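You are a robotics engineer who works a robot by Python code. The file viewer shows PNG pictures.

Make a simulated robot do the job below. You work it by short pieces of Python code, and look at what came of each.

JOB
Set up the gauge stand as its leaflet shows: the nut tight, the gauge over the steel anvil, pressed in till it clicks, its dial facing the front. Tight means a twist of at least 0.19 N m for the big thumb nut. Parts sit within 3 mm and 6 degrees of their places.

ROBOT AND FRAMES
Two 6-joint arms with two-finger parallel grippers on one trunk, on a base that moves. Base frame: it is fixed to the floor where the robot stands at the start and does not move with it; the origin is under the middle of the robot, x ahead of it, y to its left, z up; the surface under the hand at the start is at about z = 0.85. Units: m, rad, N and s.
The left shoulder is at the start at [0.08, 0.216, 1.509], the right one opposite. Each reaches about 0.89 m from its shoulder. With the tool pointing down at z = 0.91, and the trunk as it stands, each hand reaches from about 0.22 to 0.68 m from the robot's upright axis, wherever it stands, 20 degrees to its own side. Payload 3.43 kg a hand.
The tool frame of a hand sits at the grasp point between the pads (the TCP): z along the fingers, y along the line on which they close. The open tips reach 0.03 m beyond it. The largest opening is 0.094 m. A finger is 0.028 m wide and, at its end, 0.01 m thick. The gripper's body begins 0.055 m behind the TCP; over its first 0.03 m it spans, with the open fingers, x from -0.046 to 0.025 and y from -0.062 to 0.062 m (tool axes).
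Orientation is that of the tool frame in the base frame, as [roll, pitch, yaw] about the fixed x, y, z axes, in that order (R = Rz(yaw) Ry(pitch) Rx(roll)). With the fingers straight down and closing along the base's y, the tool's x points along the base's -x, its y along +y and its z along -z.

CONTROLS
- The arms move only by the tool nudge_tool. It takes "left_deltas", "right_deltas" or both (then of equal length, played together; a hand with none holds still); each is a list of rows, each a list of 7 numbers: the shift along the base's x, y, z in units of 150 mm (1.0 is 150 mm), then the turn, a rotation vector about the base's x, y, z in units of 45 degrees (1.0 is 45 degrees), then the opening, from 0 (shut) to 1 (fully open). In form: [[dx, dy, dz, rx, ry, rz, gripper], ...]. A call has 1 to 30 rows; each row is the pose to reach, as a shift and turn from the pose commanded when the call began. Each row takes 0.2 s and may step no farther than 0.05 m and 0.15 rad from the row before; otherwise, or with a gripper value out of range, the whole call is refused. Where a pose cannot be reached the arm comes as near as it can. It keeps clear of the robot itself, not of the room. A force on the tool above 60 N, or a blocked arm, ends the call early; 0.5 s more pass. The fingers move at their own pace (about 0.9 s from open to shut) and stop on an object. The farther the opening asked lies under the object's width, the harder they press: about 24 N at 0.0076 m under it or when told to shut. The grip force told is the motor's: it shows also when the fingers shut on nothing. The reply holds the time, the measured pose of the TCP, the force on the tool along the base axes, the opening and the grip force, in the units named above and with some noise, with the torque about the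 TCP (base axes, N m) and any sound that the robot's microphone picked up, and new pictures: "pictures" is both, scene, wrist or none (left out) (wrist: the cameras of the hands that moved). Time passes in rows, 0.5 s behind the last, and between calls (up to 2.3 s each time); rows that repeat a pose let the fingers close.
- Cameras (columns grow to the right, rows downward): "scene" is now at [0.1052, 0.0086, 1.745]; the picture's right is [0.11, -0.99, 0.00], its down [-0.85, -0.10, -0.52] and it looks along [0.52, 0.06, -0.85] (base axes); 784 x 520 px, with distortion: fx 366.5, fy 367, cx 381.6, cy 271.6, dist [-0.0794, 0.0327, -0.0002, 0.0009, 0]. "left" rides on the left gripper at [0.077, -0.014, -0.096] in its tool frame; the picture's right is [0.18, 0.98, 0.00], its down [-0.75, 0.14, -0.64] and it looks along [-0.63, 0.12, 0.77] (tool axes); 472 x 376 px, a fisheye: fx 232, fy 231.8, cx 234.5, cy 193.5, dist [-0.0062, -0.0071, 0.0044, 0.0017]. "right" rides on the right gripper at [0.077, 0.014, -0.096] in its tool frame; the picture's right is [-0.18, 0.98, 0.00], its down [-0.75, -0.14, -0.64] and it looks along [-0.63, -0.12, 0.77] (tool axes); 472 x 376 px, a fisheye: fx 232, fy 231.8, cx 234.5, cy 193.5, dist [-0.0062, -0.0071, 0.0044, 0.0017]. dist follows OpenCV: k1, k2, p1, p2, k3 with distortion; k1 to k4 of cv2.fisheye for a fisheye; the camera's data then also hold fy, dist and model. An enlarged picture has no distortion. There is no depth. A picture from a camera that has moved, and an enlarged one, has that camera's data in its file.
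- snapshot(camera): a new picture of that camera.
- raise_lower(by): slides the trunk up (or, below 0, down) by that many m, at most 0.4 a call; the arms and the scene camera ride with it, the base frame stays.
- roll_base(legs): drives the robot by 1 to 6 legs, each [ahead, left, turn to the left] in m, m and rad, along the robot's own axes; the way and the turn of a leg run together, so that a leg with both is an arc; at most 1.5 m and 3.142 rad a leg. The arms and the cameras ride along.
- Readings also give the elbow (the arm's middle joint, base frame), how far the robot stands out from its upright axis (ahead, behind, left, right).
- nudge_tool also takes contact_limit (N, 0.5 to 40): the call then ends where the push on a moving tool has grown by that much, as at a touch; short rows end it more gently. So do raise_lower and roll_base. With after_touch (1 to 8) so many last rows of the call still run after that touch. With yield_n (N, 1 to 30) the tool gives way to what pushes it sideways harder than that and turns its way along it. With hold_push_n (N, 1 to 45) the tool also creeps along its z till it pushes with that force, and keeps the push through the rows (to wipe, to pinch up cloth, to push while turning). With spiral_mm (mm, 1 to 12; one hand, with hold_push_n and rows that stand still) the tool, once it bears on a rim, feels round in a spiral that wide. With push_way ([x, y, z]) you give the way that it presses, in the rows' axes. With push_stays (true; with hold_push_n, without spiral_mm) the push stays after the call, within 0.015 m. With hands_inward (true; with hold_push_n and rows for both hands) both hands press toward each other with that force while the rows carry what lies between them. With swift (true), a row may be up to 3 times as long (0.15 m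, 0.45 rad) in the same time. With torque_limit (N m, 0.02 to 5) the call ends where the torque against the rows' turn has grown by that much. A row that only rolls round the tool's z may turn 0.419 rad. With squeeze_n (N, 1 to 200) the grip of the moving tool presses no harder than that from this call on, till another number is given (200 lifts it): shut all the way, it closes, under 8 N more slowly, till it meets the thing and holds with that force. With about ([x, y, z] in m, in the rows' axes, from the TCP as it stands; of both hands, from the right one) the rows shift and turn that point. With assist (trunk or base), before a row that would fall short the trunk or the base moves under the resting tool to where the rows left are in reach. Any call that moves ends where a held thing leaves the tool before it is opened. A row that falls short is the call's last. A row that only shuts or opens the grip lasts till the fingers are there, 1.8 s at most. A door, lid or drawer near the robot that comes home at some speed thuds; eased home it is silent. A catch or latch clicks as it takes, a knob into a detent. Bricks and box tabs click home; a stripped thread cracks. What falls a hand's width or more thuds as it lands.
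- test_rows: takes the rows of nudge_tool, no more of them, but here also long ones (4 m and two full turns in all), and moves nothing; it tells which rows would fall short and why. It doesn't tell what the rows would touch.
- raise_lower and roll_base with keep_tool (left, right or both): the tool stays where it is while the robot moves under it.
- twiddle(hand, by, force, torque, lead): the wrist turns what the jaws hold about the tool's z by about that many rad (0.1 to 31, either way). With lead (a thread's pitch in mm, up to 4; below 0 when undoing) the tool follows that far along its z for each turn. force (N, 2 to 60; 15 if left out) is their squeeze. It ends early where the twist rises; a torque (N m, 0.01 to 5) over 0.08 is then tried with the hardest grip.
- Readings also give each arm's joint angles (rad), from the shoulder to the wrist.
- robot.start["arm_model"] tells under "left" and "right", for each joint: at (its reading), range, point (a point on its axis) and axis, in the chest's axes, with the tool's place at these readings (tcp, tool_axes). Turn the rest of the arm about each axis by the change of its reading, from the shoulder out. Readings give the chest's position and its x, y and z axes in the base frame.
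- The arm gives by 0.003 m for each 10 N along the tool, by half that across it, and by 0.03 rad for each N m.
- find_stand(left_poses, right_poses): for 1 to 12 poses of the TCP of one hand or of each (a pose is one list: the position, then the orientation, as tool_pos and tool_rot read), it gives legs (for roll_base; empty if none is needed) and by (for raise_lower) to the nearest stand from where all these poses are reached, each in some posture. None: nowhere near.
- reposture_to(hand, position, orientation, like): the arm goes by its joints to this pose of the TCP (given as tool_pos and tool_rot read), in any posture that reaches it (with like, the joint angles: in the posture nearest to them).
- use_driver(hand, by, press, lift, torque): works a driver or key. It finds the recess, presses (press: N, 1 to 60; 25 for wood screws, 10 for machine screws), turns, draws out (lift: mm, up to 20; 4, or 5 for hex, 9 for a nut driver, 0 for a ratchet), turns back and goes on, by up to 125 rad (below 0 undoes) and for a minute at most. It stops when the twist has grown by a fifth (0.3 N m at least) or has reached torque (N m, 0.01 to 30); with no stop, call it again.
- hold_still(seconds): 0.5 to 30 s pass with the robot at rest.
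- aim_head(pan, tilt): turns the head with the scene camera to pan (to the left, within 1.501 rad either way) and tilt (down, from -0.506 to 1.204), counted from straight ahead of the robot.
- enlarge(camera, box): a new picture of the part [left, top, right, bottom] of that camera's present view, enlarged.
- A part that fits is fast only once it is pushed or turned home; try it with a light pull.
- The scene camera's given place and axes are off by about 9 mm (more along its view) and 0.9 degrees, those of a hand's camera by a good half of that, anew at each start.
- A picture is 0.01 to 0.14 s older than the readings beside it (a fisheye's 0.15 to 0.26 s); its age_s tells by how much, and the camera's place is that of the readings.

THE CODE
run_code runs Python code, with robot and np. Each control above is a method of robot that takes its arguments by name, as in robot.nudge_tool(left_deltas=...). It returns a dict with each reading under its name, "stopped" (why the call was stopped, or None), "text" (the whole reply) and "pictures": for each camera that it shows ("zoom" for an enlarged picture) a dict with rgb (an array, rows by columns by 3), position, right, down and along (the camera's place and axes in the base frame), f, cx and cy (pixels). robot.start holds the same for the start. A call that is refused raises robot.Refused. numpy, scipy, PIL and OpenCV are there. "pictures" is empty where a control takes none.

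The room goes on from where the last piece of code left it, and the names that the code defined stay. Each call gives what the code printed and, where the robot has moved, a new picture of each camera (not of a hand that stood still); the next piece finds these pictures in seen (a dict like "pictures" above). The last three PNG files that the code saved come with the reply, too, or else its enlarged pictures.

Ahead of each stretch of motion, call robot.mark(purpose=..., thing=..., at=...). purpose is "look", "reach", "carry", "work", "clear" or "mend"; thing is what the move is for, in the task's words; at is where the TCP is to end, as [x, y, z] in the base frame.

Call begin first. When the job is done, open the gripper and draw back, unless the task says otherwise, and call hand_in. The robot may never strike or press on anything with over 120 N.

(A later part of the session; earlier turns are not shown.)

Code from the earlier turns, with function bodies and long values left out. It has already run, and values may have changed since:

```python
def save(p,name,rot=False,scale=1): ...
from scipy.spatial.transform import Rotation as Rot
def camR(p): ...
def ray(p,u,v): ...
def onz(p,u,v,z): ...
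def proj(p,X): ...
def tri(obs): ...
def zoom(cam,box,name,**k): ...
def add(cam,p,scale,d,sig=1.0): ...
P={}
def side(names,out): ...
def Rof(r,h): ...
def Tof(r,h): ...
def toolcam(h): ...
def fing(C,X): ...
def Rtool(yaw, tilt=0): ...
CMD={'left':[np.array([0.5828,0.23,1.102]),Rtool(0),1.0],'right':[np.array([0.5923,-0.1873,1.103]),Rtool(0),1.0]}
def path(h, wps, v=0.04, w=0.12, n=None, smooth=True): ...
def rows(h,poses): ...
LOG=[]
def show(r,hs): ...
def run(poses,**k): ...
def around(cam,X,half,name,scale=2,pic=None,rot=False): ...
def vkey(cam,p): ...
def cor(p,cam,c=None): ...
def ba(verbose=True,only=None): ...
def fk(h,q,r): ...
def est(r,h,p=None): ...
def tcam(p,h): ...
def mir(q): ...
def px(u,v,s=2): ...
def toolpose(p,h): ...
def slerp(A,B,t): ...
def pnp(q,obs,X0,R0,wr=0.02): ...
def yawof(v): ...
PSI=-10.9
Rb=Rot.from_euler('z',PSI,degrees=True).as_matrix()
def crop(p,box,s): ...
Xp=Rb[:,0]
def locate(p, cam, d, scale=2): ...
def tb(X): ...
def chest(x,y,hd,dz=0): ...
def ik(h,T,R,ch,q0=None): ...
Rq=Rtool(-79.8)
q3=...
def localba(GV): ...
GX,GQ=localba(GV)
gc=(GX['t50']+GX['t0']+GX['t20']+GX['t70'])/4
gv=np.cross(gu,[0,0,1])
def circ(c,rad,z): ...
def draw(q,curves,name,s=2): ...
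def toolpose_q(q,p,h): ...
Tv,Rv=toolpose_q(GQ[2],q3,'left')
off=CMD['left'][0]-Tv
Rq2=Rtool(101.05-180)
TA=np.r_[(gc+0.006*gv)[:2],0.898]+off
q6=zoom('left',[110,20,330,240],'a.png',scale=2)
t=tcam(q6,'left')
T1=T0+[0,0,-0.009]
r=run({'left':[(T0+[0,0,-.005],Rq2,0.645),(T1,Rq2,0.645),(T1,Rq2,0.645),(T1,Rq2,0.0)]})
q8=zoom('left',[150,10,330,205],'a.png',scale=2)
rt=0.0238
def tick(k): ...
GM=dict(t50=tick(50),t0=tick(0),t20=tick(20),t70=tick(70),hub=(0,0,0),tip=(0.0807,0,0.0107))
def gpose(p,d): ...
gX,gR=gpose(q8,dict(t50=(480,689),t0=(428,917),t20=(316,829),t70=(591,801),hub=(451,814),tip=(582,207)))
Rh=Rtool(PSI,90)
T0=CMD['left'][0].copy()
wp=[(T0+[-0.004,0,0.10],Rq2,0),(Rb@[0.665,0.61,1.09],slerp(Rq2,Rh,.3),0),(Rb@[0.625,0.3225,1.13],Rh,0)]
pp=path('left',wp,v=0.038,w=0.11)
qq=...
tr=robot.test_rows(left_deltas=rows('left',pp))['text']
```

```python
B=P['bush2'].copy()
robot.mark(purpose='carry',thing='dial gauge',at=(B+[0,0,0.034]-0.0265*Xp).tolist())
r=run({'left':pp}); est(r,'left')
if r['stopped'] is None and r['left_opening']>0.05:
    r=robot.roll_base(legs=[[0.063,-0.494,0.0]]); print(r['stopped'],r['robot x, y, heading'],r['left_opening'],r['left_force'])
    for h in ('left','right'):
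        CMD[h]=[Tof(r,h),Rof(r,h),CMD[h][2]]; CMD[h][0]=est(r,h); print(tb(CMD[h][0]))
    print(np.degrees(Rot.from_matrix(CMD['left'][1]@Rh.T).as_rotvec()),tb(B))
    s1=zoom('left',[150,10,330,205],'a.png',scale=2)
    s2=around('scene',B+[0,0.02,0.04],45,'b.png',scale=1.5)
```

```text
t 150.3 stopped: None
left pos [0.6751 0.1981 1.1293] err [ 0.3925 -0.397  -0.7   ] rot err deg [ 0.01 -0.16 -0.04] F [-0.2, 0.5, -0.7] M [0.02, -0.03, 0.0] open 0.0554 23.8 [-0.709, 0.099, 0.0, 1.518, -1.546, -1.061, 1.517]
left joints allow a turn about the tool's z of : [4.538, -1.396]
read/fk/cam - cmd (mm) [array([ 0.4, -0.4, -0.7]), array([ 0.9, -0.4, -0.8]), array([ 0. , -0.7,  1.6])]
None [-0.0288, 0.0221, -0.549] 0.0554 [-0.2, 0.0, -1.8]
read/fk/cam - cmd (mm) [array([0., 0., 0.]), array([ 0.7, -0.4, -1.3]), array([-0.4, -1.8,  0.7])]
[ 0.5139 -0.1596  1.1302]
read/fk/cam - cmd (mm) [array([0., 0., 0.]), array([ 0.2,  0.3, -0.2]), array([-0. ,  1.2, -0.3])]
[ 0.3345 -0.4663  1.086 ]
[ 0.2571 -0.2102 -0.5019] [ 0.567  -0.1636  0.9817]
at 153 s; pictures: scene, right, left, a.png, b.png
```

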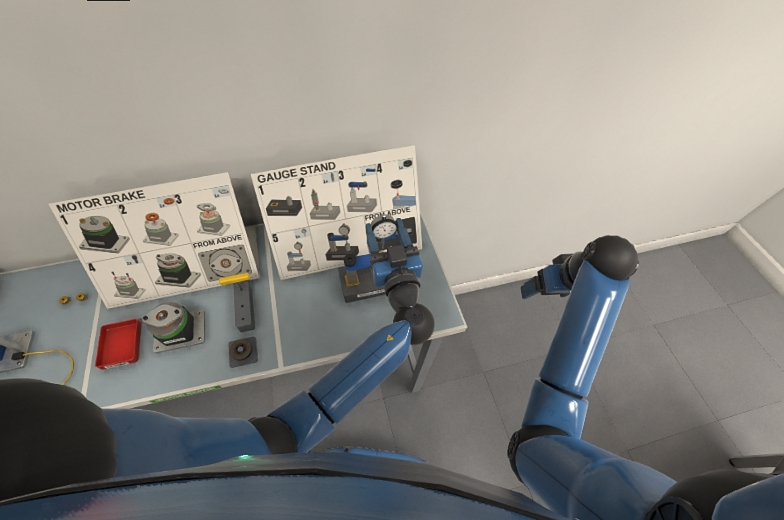

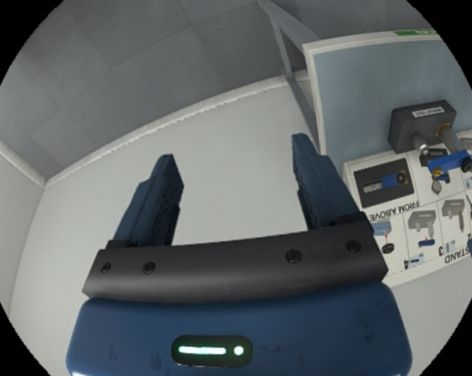

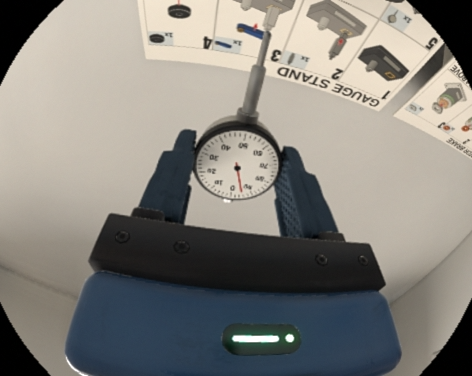

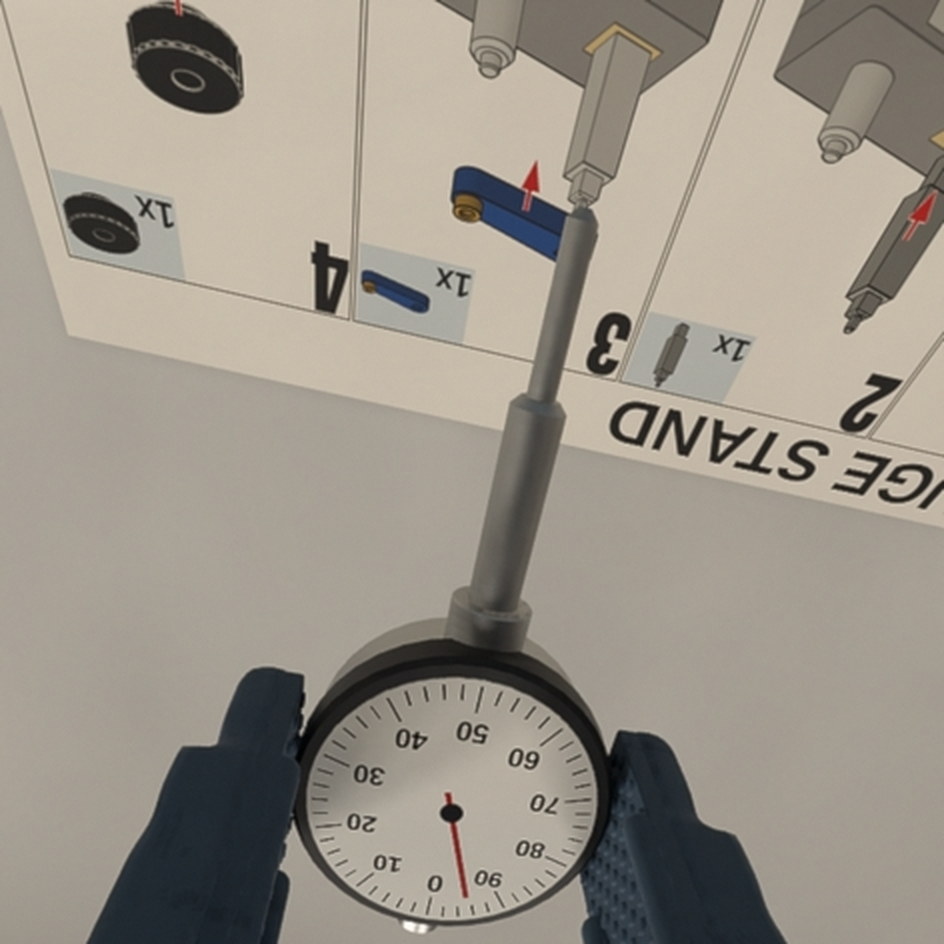

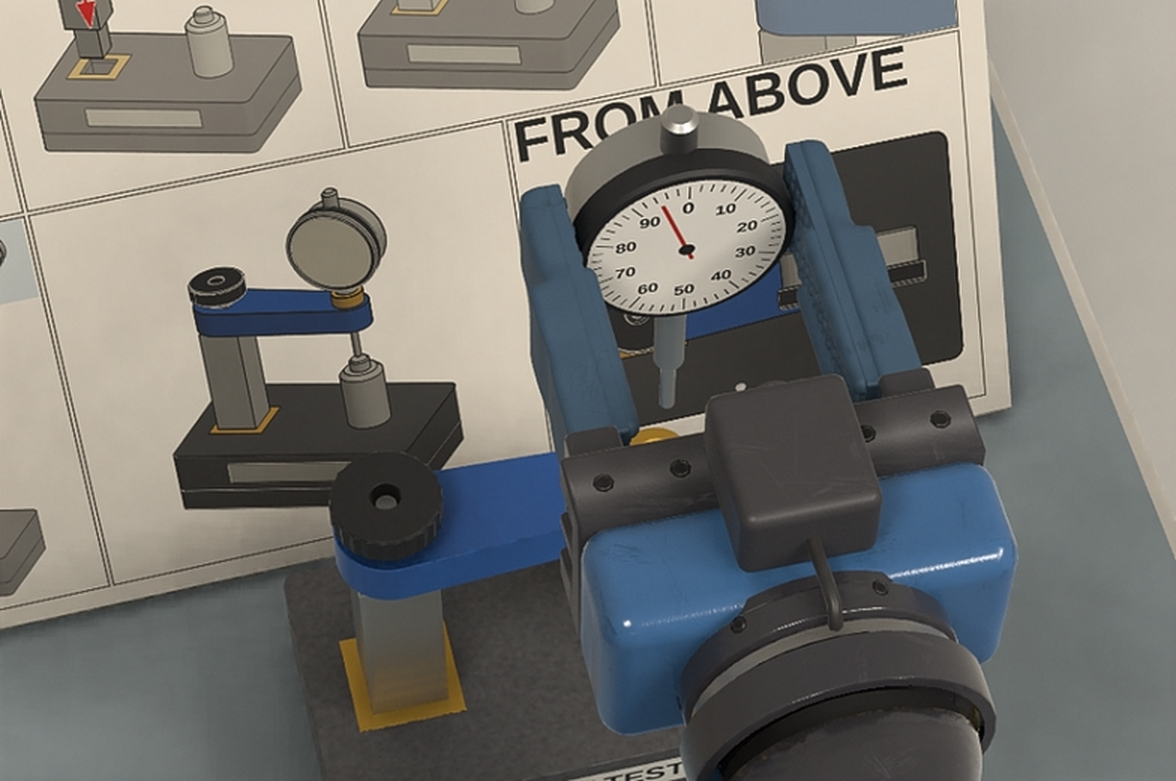

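```python
gtip=gX+gR@GM['tip']
Rh2=Rh@Rot.from_rotvec(np.radians([-0.3,0.2,-0.2])).as_matrix().T
Tb_=B+[0,0,0.007]-Rh2@gtip
pp=path('left',[(Tb_+[0,0,0.02],Rh2,0),(Tb_,Rh2,0)],v=0.018); pp+=[pp[-1]]*2
r=run({'left':pp}); est(r,'left')
s3=zoom('left',[205,0,335,110],'a.png',scale=2)
s4=around('scene',B+[0,0.01,0.02],40,'b.png',scale=1.5)
s5=around('right',B+[0,0.0,0.0],30,'c.png',scale=2)
```

```text
t 155.3 stopped: None
left pos [ 0.5026 -0.2587  1.0695] err [2.9452 4.2054 1.3388] rot err deg [-0.06  0.11 -0.37] F [0.4, -0.3, -1.1] M [0.01, 0.09, 0.02] open 0.0554 24.0 [-0.654, 0.18, 0.0, 1.223, -1.677, -1.014, 1.768]
left_mean force : [0.01, 0.2, -1.53]
right_mean force : [0.09, 0.1, 0.2]
left joints allow a turn about the tool's z of : [4.712, -1.222]
read/fk/cam - cmd (mm) [array([2.9, 4.2, 1.3]), array([2.8, 3.6, 1.4]), array([1.4, 2.5, 2.8])]
at 155 s; pictures: scene, left, a.png, b.png, c.png
```

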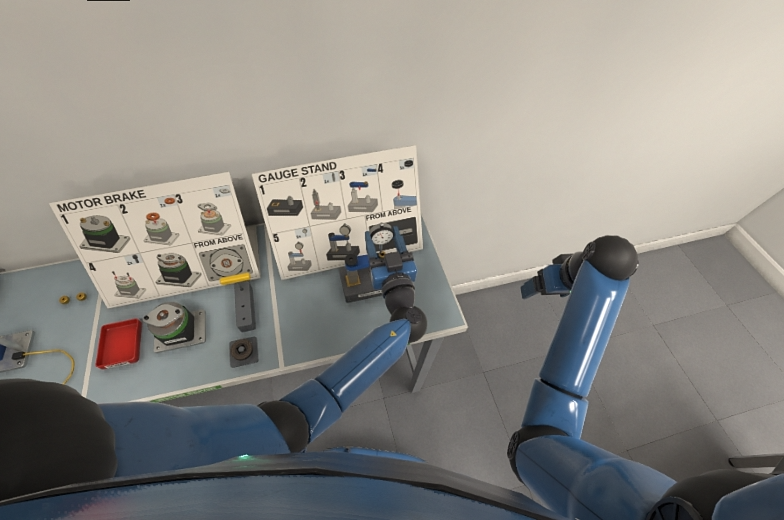

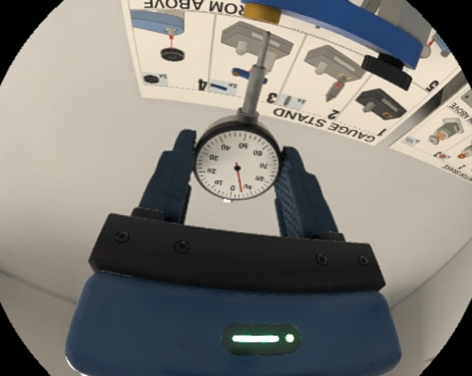

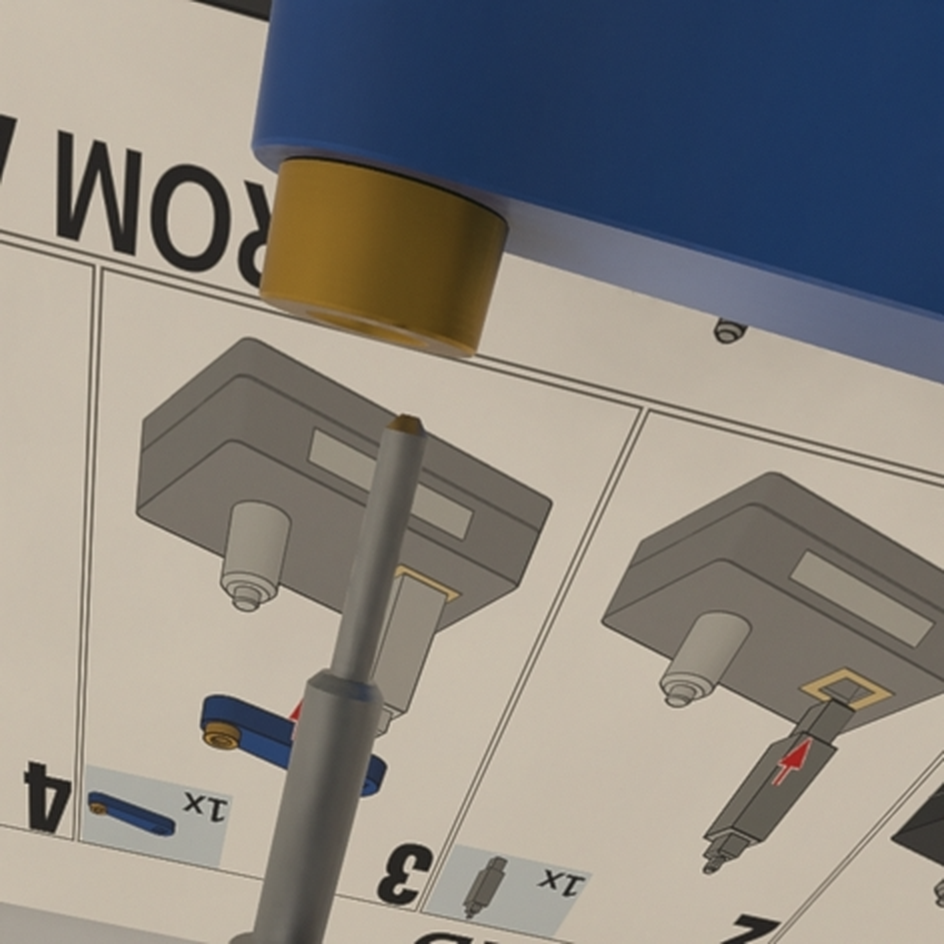

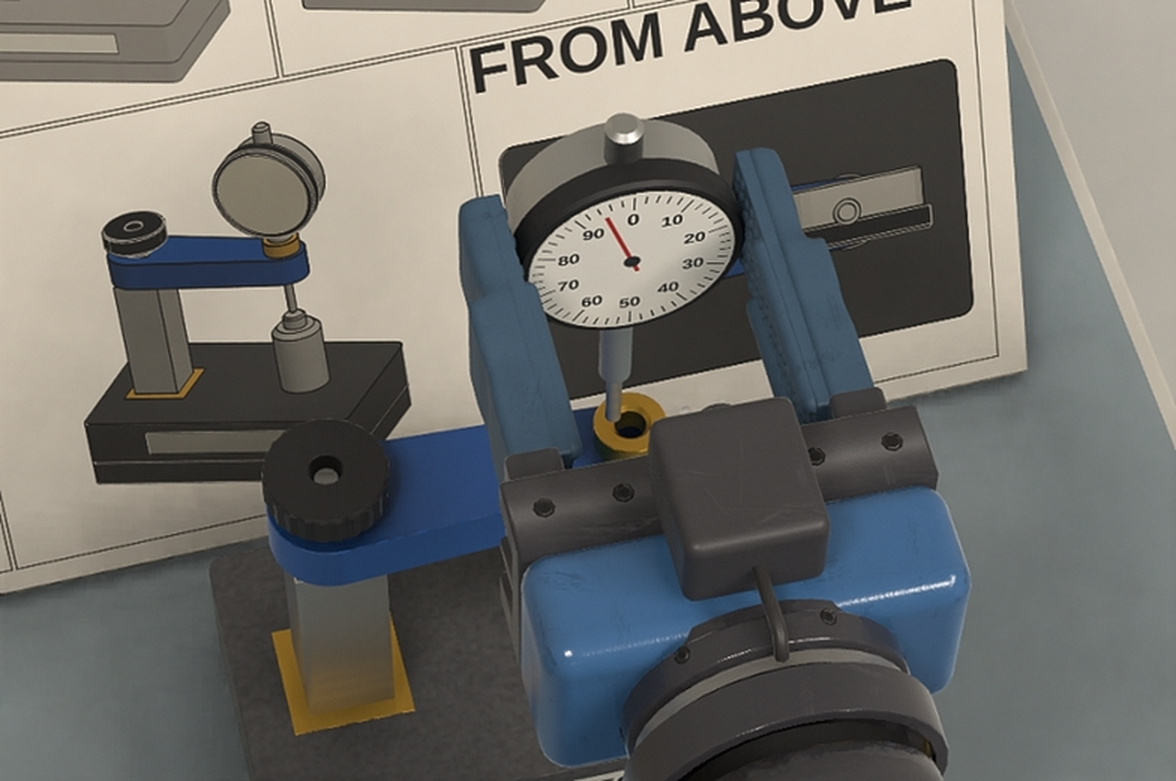

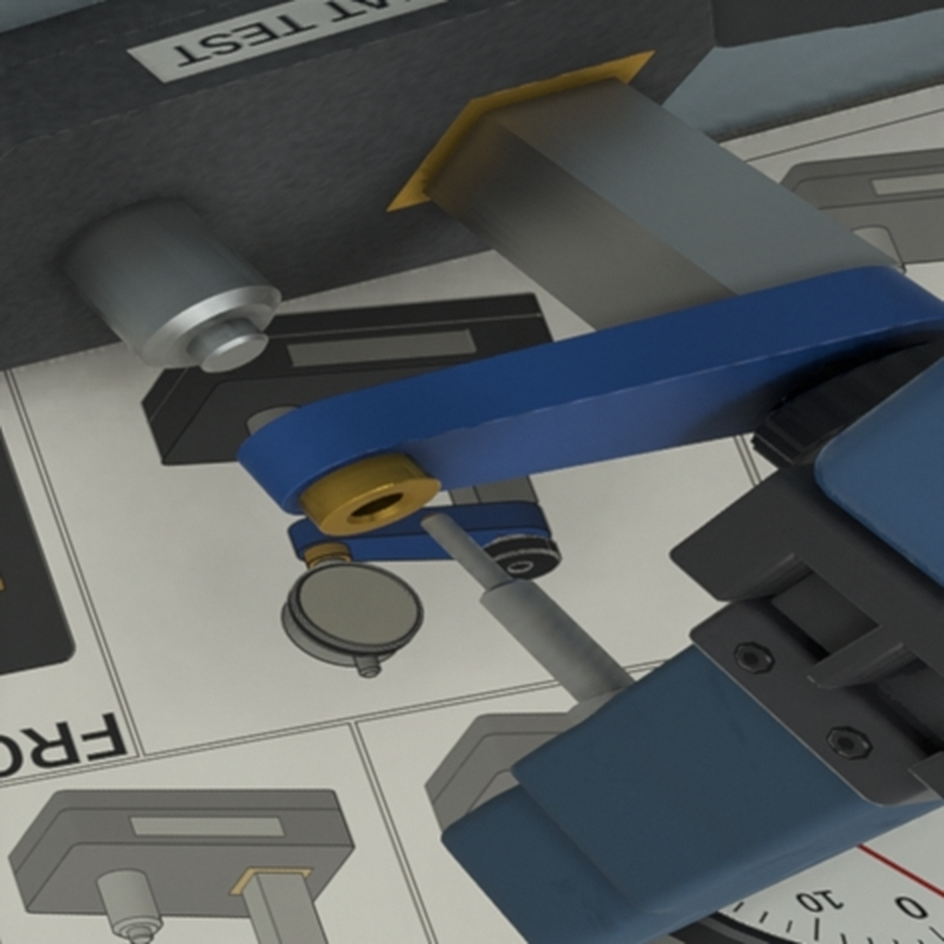

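```python
s6=zoom('left',[340,20,440,105],'a.png',scale=2,rot=True)
GV2=[(s3,'left',2,.0015,dict(tip=(408,415),bush=(367,328),sh=(345,673))),
     (s4,'scene',1.5,.003,dict(tip=(613,420),bush=(629,422),yFL=(297,735),yFR=(414,711))),
     (s5,'right',2,.002,dict(tip=(425,517),bush=(380,505),sh=(503,586),yFL=(655,50),yFR=(471,100)))]
HX,HQ=localba(GV2)
for n in HX: print(n,HX[n])
print('offset',HX['bush']-HX['tip'],tb(HX['bush']-HX['tip']),'stem dir',tb(HX['tip']-HX['sh']))
Tv,Rv=toolpose_q(HQ[0],s3,'left'); print(Tv,Rv.T@(HX['tip']-Tv),gtip,np.degrees(Rb.T@Rot.from_matrix(Rv@gR@Rh.T).as_rotvec()))
print(onz(HQ[1],*px(623,129,1.5),HX['tip'][2]+0.0807+0.038)-HX['tip'])
```

```text
rms 0.7301848793437126
[[-0.0016  0.0006 -0.001  -0.001   0.0009  0.0004]
 [ 0.0011 -0.0009  0.0017 -0.0019 -0.0021 -0.0001]
 [ 0.0024 -0.0006  0.001   0.0013 -0.0039 -0.003 ]]
bush [ 0.529  -0.2697  0.9855]
sh [ 0.528  -0.2649  1.0103]
tip [ 0.529  -0.2648  0.9903]
yFL [ 0.529  -0.1717  0.8937]
yFR [ 0.5231 -0.204   0.8932]
offset [-0.0001 -0.005  -0.0048] [ 0.0009 -0.0049 -0.0048] stem dir [ 0.001   0.0003 -0.02  ]
[ 0.4995 -0.2595  1.0699] [0.0797 0.0006 0.0299] [ 0.0795 -0.      0.0263] [-0.1479  0.5345  0.2437]
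[-0.0016  0.0008  0.1187]
at 155 s; pictures: a.png
```

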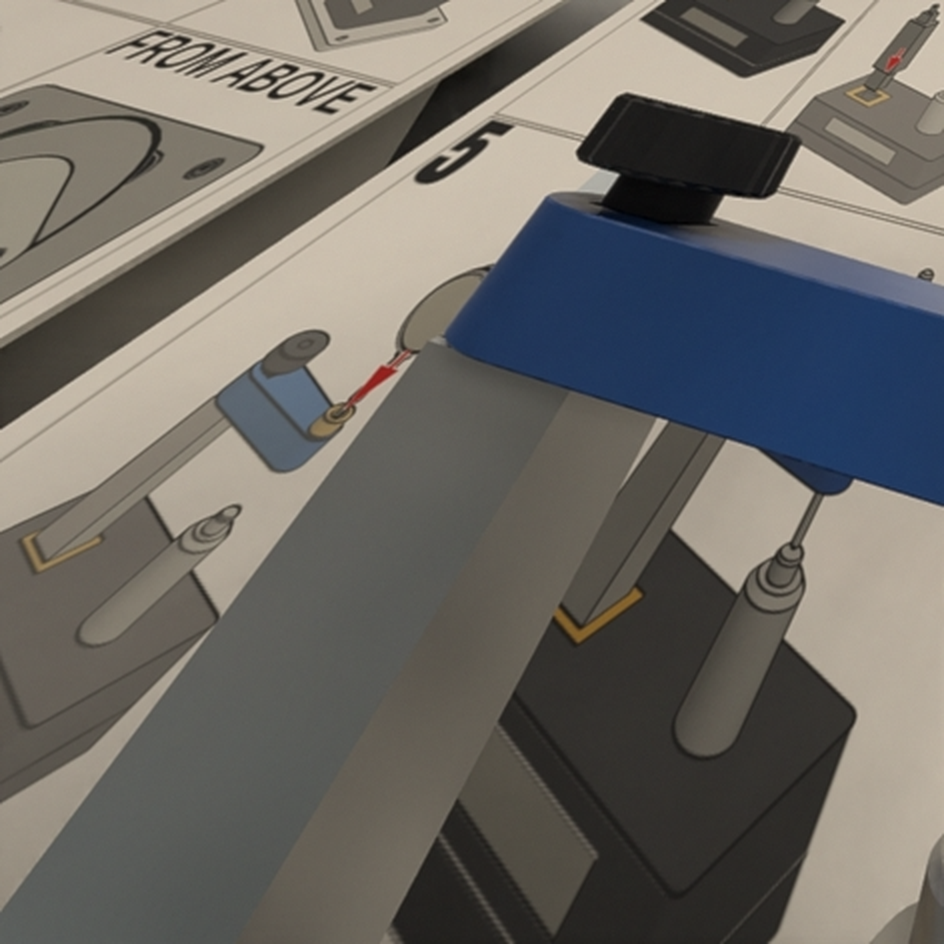

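```python
T0=CMD['left'][0].copy(); d=Rb@[0.0012,-0.0048,0]
Rh3=Rot.from_euler('z',0.2,degrees=True).as_matrix()@Rh2; d=d+Rh2@gtip-Rh3@gtip
pp=[(T0+d*0.7+[0,0,-.0005],Rh3,0)]+[(T0+d+[0,0,-z],Rh3,0) for z in (.002,.006,.011,.016,.021,.024,.027,.030,.034,.038,.042,.045,.048,.050,.052,.054)]
Tstart=est(r,'left')
r=run({'left':pp},contact_limit=6); print(est(r,'left')-Tstart)
s7=zoom('left',[180,50,310,205],'a.png',scale=2,rot=True)
s8=around('scene',B+[0,0.01,0.02],40,'b.png',scale=1.5)
s9=around('right',B+[0,0.0,0.0],30,'c.png',scale=2,rot=True)
```

```text
read/fk/cam - cmd (mm) [array([2.9, 4.2, 1.3]), array([2.8, 3.6, 1.4]), array([1.4, 2.5, 2.8])]
t 159.0 stopped: None
left pos [ 0.4995 -0.2653  1.0163] err [-0.4084  2.6371  2.1388] rot err deg [-0.05  0.04 -0.  ] F [-1.0, -1.5, 2.8] M [0.1, 0.01, 0.01] open 0.0554 23.5 [-0.663, 0.279, 0.0, 0.904, -1.801, -1.068, 2.016]
left joints allow a turn about the tool's z of : [4.887, -0.873]
read/fk/cam - cmd (mm) [array([-0.4,  2.6,  2.1]), array([1.5, 2.2, 3.1]), array([-0.6,  0.3,  2.9])]
[-0.0019 -0.0067 -0.0532]
at 159 s; pictures: scene, left, a.png, b.png, c.png
```

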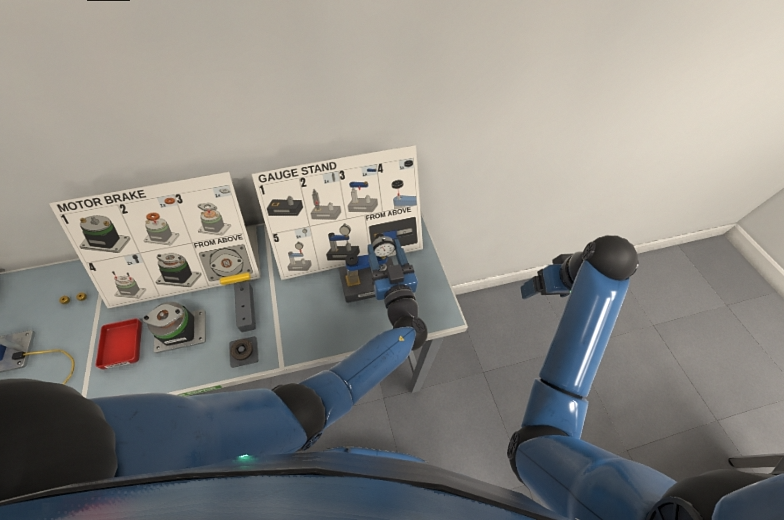

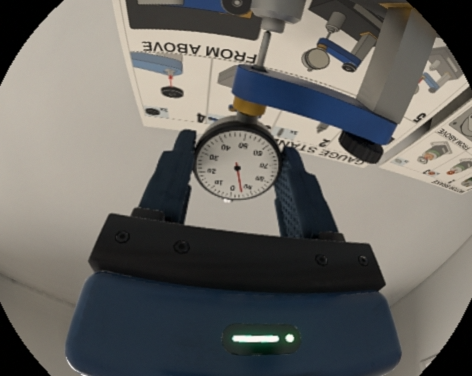

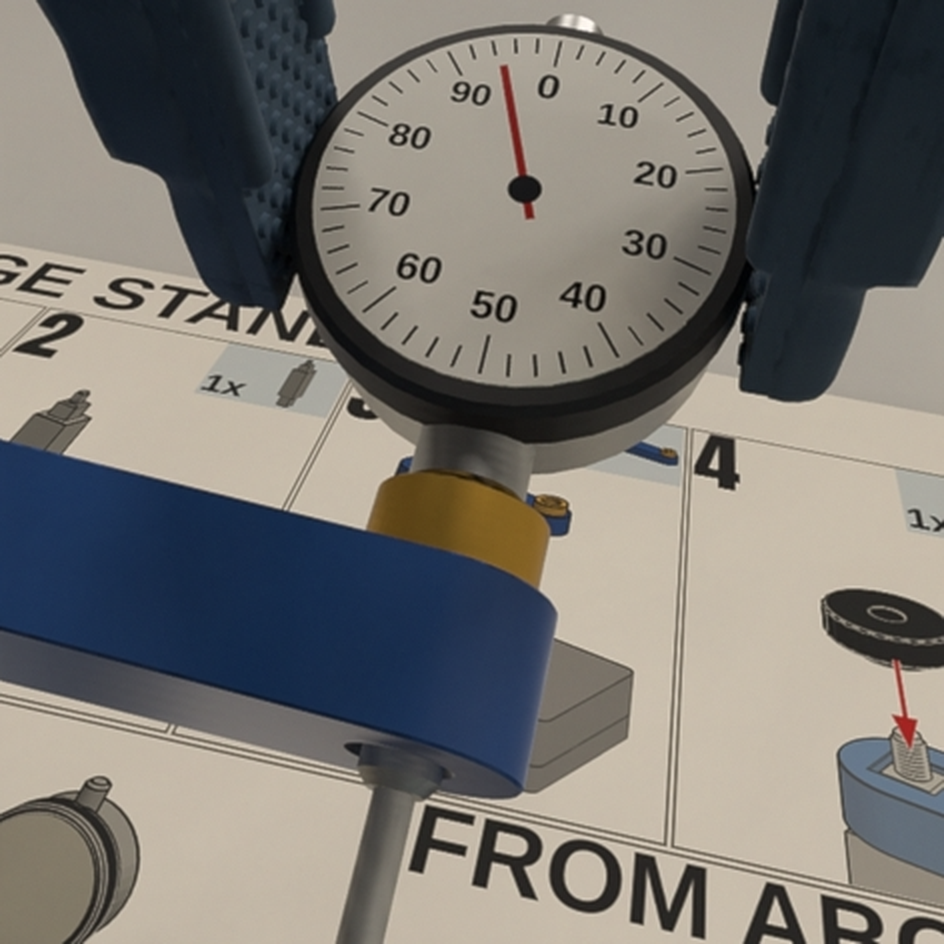

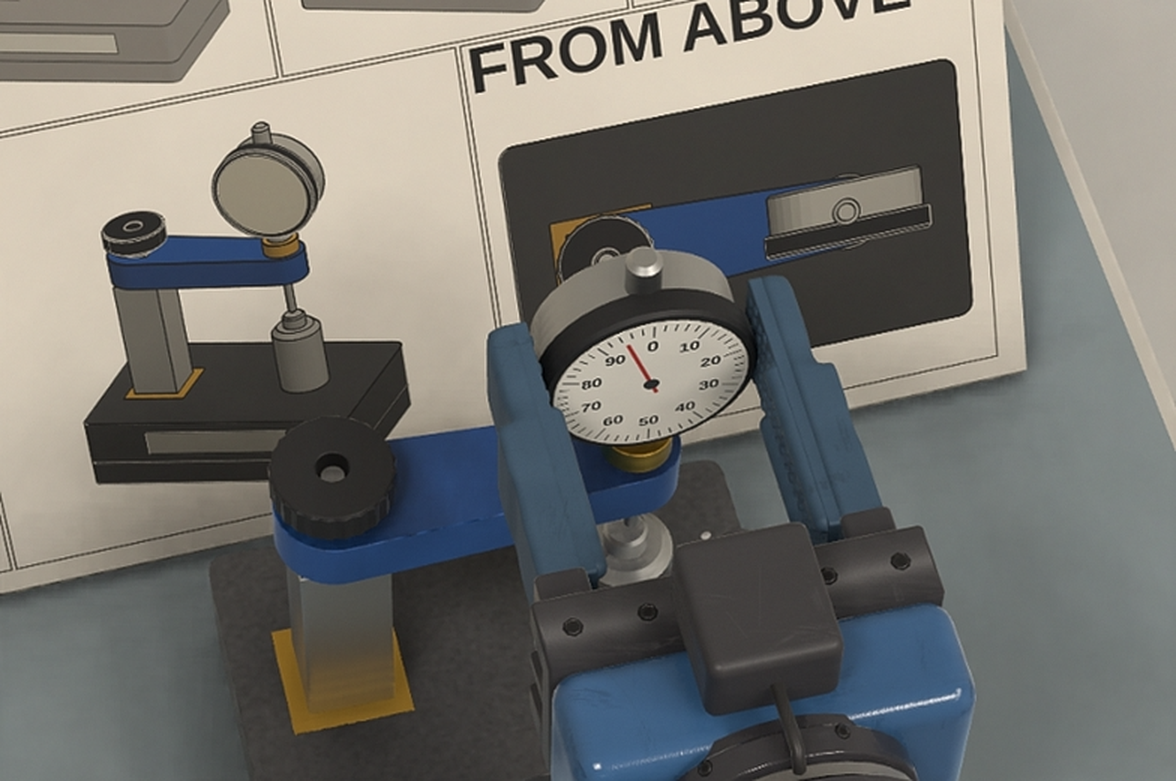

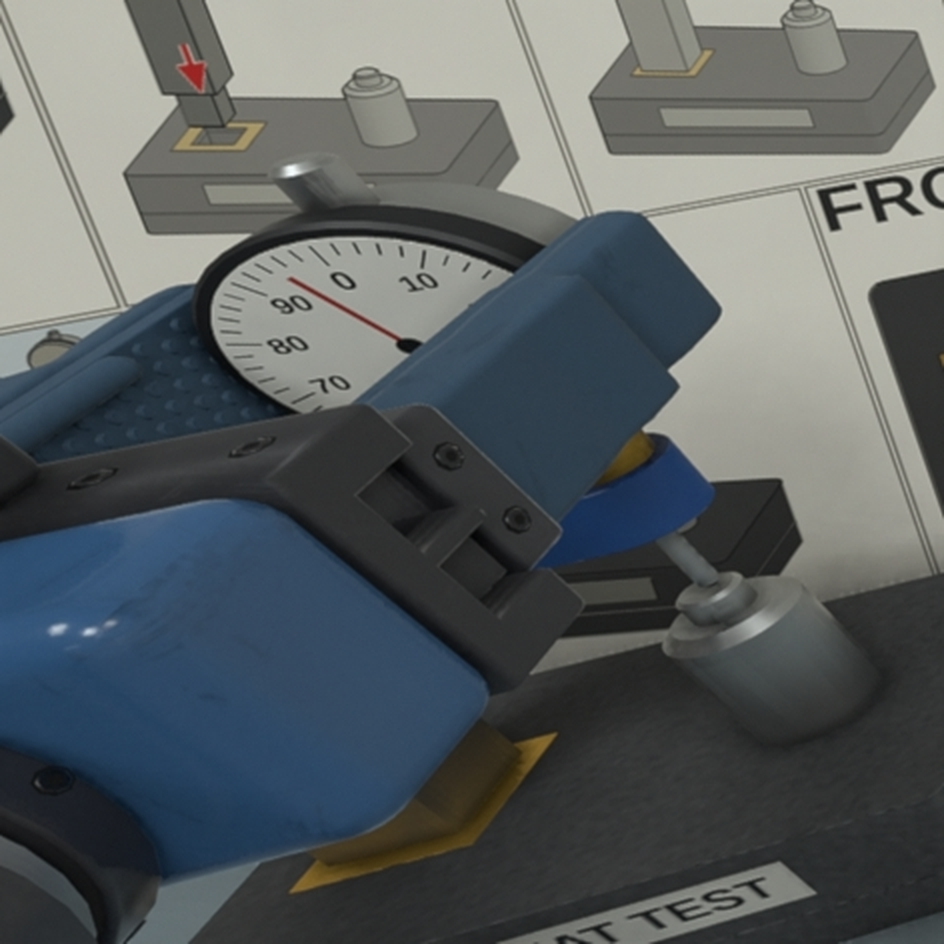

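```python
print([l for l in r['text'].split('\n') if not l.startswith(('left_','right_'))])
for rr,_ in LOG:
    for l in rr['text'].split('\n'):
        if any(w in l.lower() for w in ('sound','click','heard','thud','crack')): print(rr['t'],l)
t1=zoom('left',[235,5,305,75],'a.png',scale=2,rot=True)
t2=zoom('left',[215,85,280,145],'b.png',scale=2,rot=True)
t3=zoom('left',[310,0,450,175],'c.png',scale=2,rot=True)
```

```text
['t: 159.0', "left joints allow a turn about the tool's z of: [4.887, -0.873]", 'trunk travel left (down, up): [-0.84, 0.0]', 'robot x, y, heading: [-0.0286, 0.0225, -0.549]', 'stands out: [0.641, 0.37, 0.364, 0.378]', 'chest position: [-0.0256, 0.0206, 1.5089]', 'chest axes: [[0.8518, -0.5238, -0.0001], [0.5238, 0.8518, 0.0003], [-0.0001, -0.0003, 1.0]]', 'head pan, tilt: [0.115, 1.019]']
at 159 s; pictures: a.png, b.png, c.png
```

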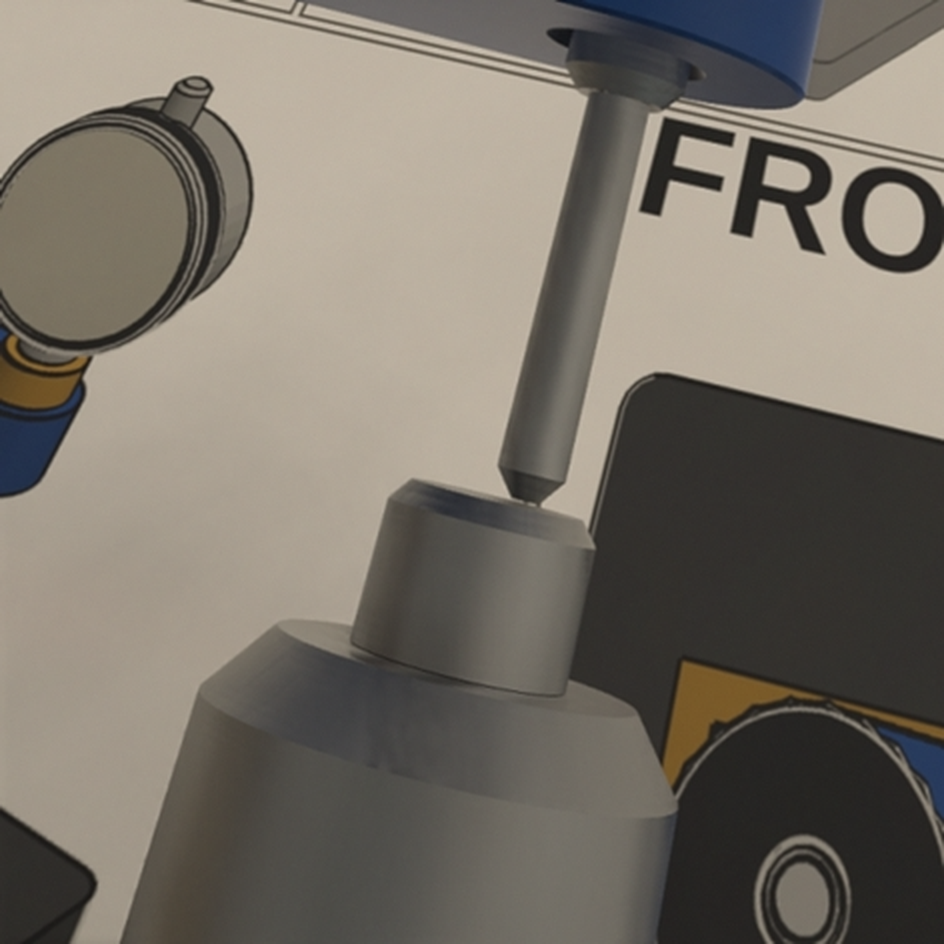

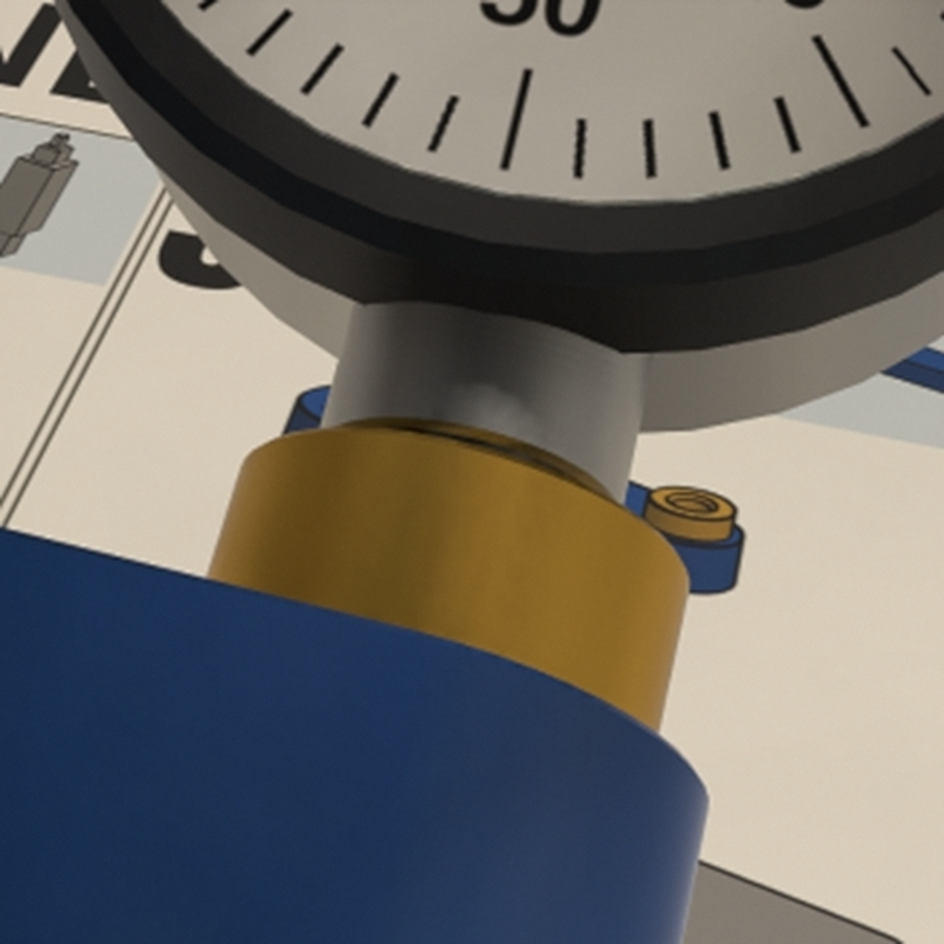

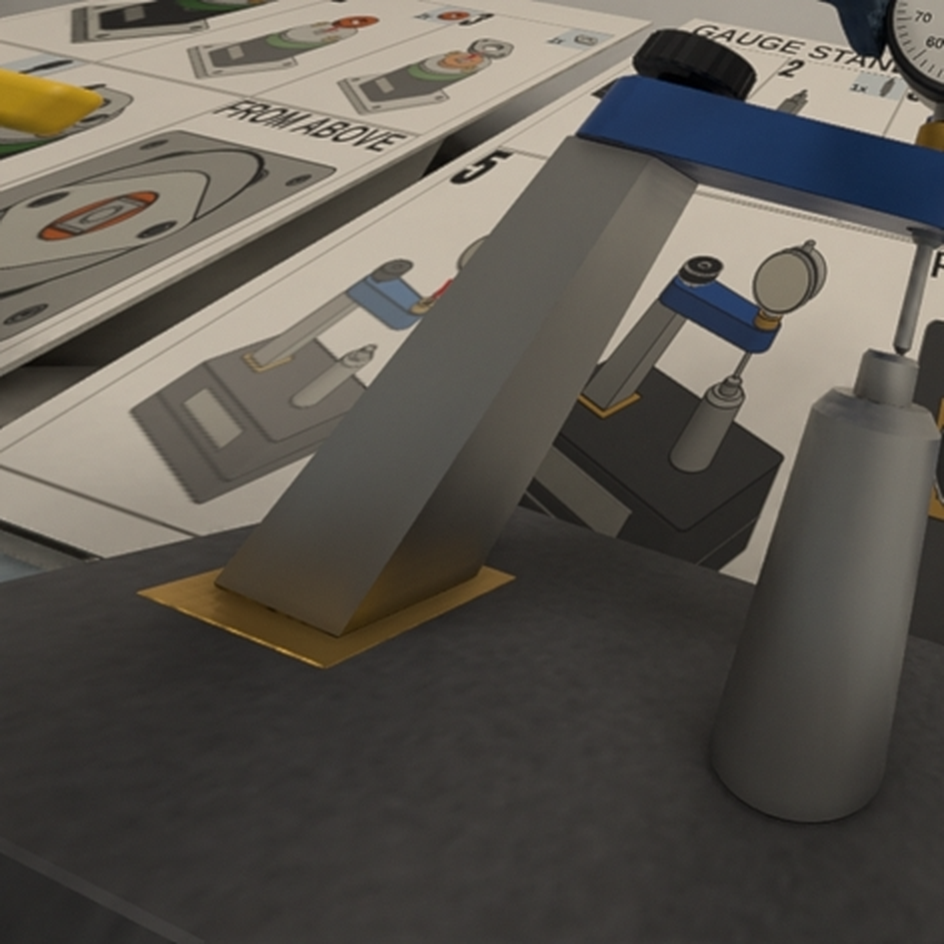

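```python
T0=CMD['left'][0].copy(); d=Rb@[0,0.0018,0]
robot.mark(purpose='work',thing='dial gauge',at=(Tof(r,'left')+d-[0,0,.002]).tolist())
Tstart=est(r,'left')
pp=[(T0+d*0.5,Rh3,0)]+[(T0+d,Rh3,0)]*7
r=run({'left':pp},hold_push_n=16,push_way=[0,0,-1]); print(est(r,'left')-Tstart)
print([l for l in r['text'].split('\n') if not l.startswith(('left_','right_'))])
t1=zoom('left',[235,5,305,75],'a.png',scale=2,rot=True)
t2=zoom('left',[215,85,280,145],'b.png',scale=2,rot=True)
t4=around('scene',B+[0,0.01,0.02],40,'c.png',scale=1.5)
```

```text
read/fk/cam - cmd (mm) [array([-0.4,  2.6,  2.1]), array([1.5, 2.2, 3.1]), array([-0.6,  0.3,  2.9])]
t 160.8 stopped: None
left pos [ 0.5003 -0.266   1.017 ] err [0. 0. 0.] rot err deg [0. 0. 0.] F [-2.1, -1.4, 14.0] M [-0.02, -0.19, -0.04] open 0.0554 24.2 [-0.661, 0.286, 0.0, 0.88, -1.824, -1.075, 2.047]
left_mean force : [-1.72, -2.04, 13.86]
right_mean force : [-0.17, 0.16, 0.08]
left joints allow a turn about the tool's z of : [5.061, -0.873]
read/fk/cam - cmd (mm) [array([0., 0., 0.]), array([-0.1,  0.3, -0.3]), array([-1.2,  0.4,  0.6])]
[-0.0002  0.0005  0.0002]
['t: 160.8', "left joints allow a turn about the tool's z of: [5.061, -0.873]", 'trunk travel left (down, up): [-0.84, 0.0]', 'robot x, y, heading: [-0.0286, 0.0226, -0.549]', 'stands out: [0.64, 0.37, 0.364, 0.378]', 'chest position: [-0.0281, 0.0204, 1.5087]', 'chest axes: [[0.8518, -0.5238, 0.0013], [0.5238, 0.8518, 0.0007], [-0.0014, 0.0001, 1.0]]', 'head pan, tilt: [0.115, 1.019]']
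at 161 s; pictures: scene, left, a.png, b.png, c.png
```

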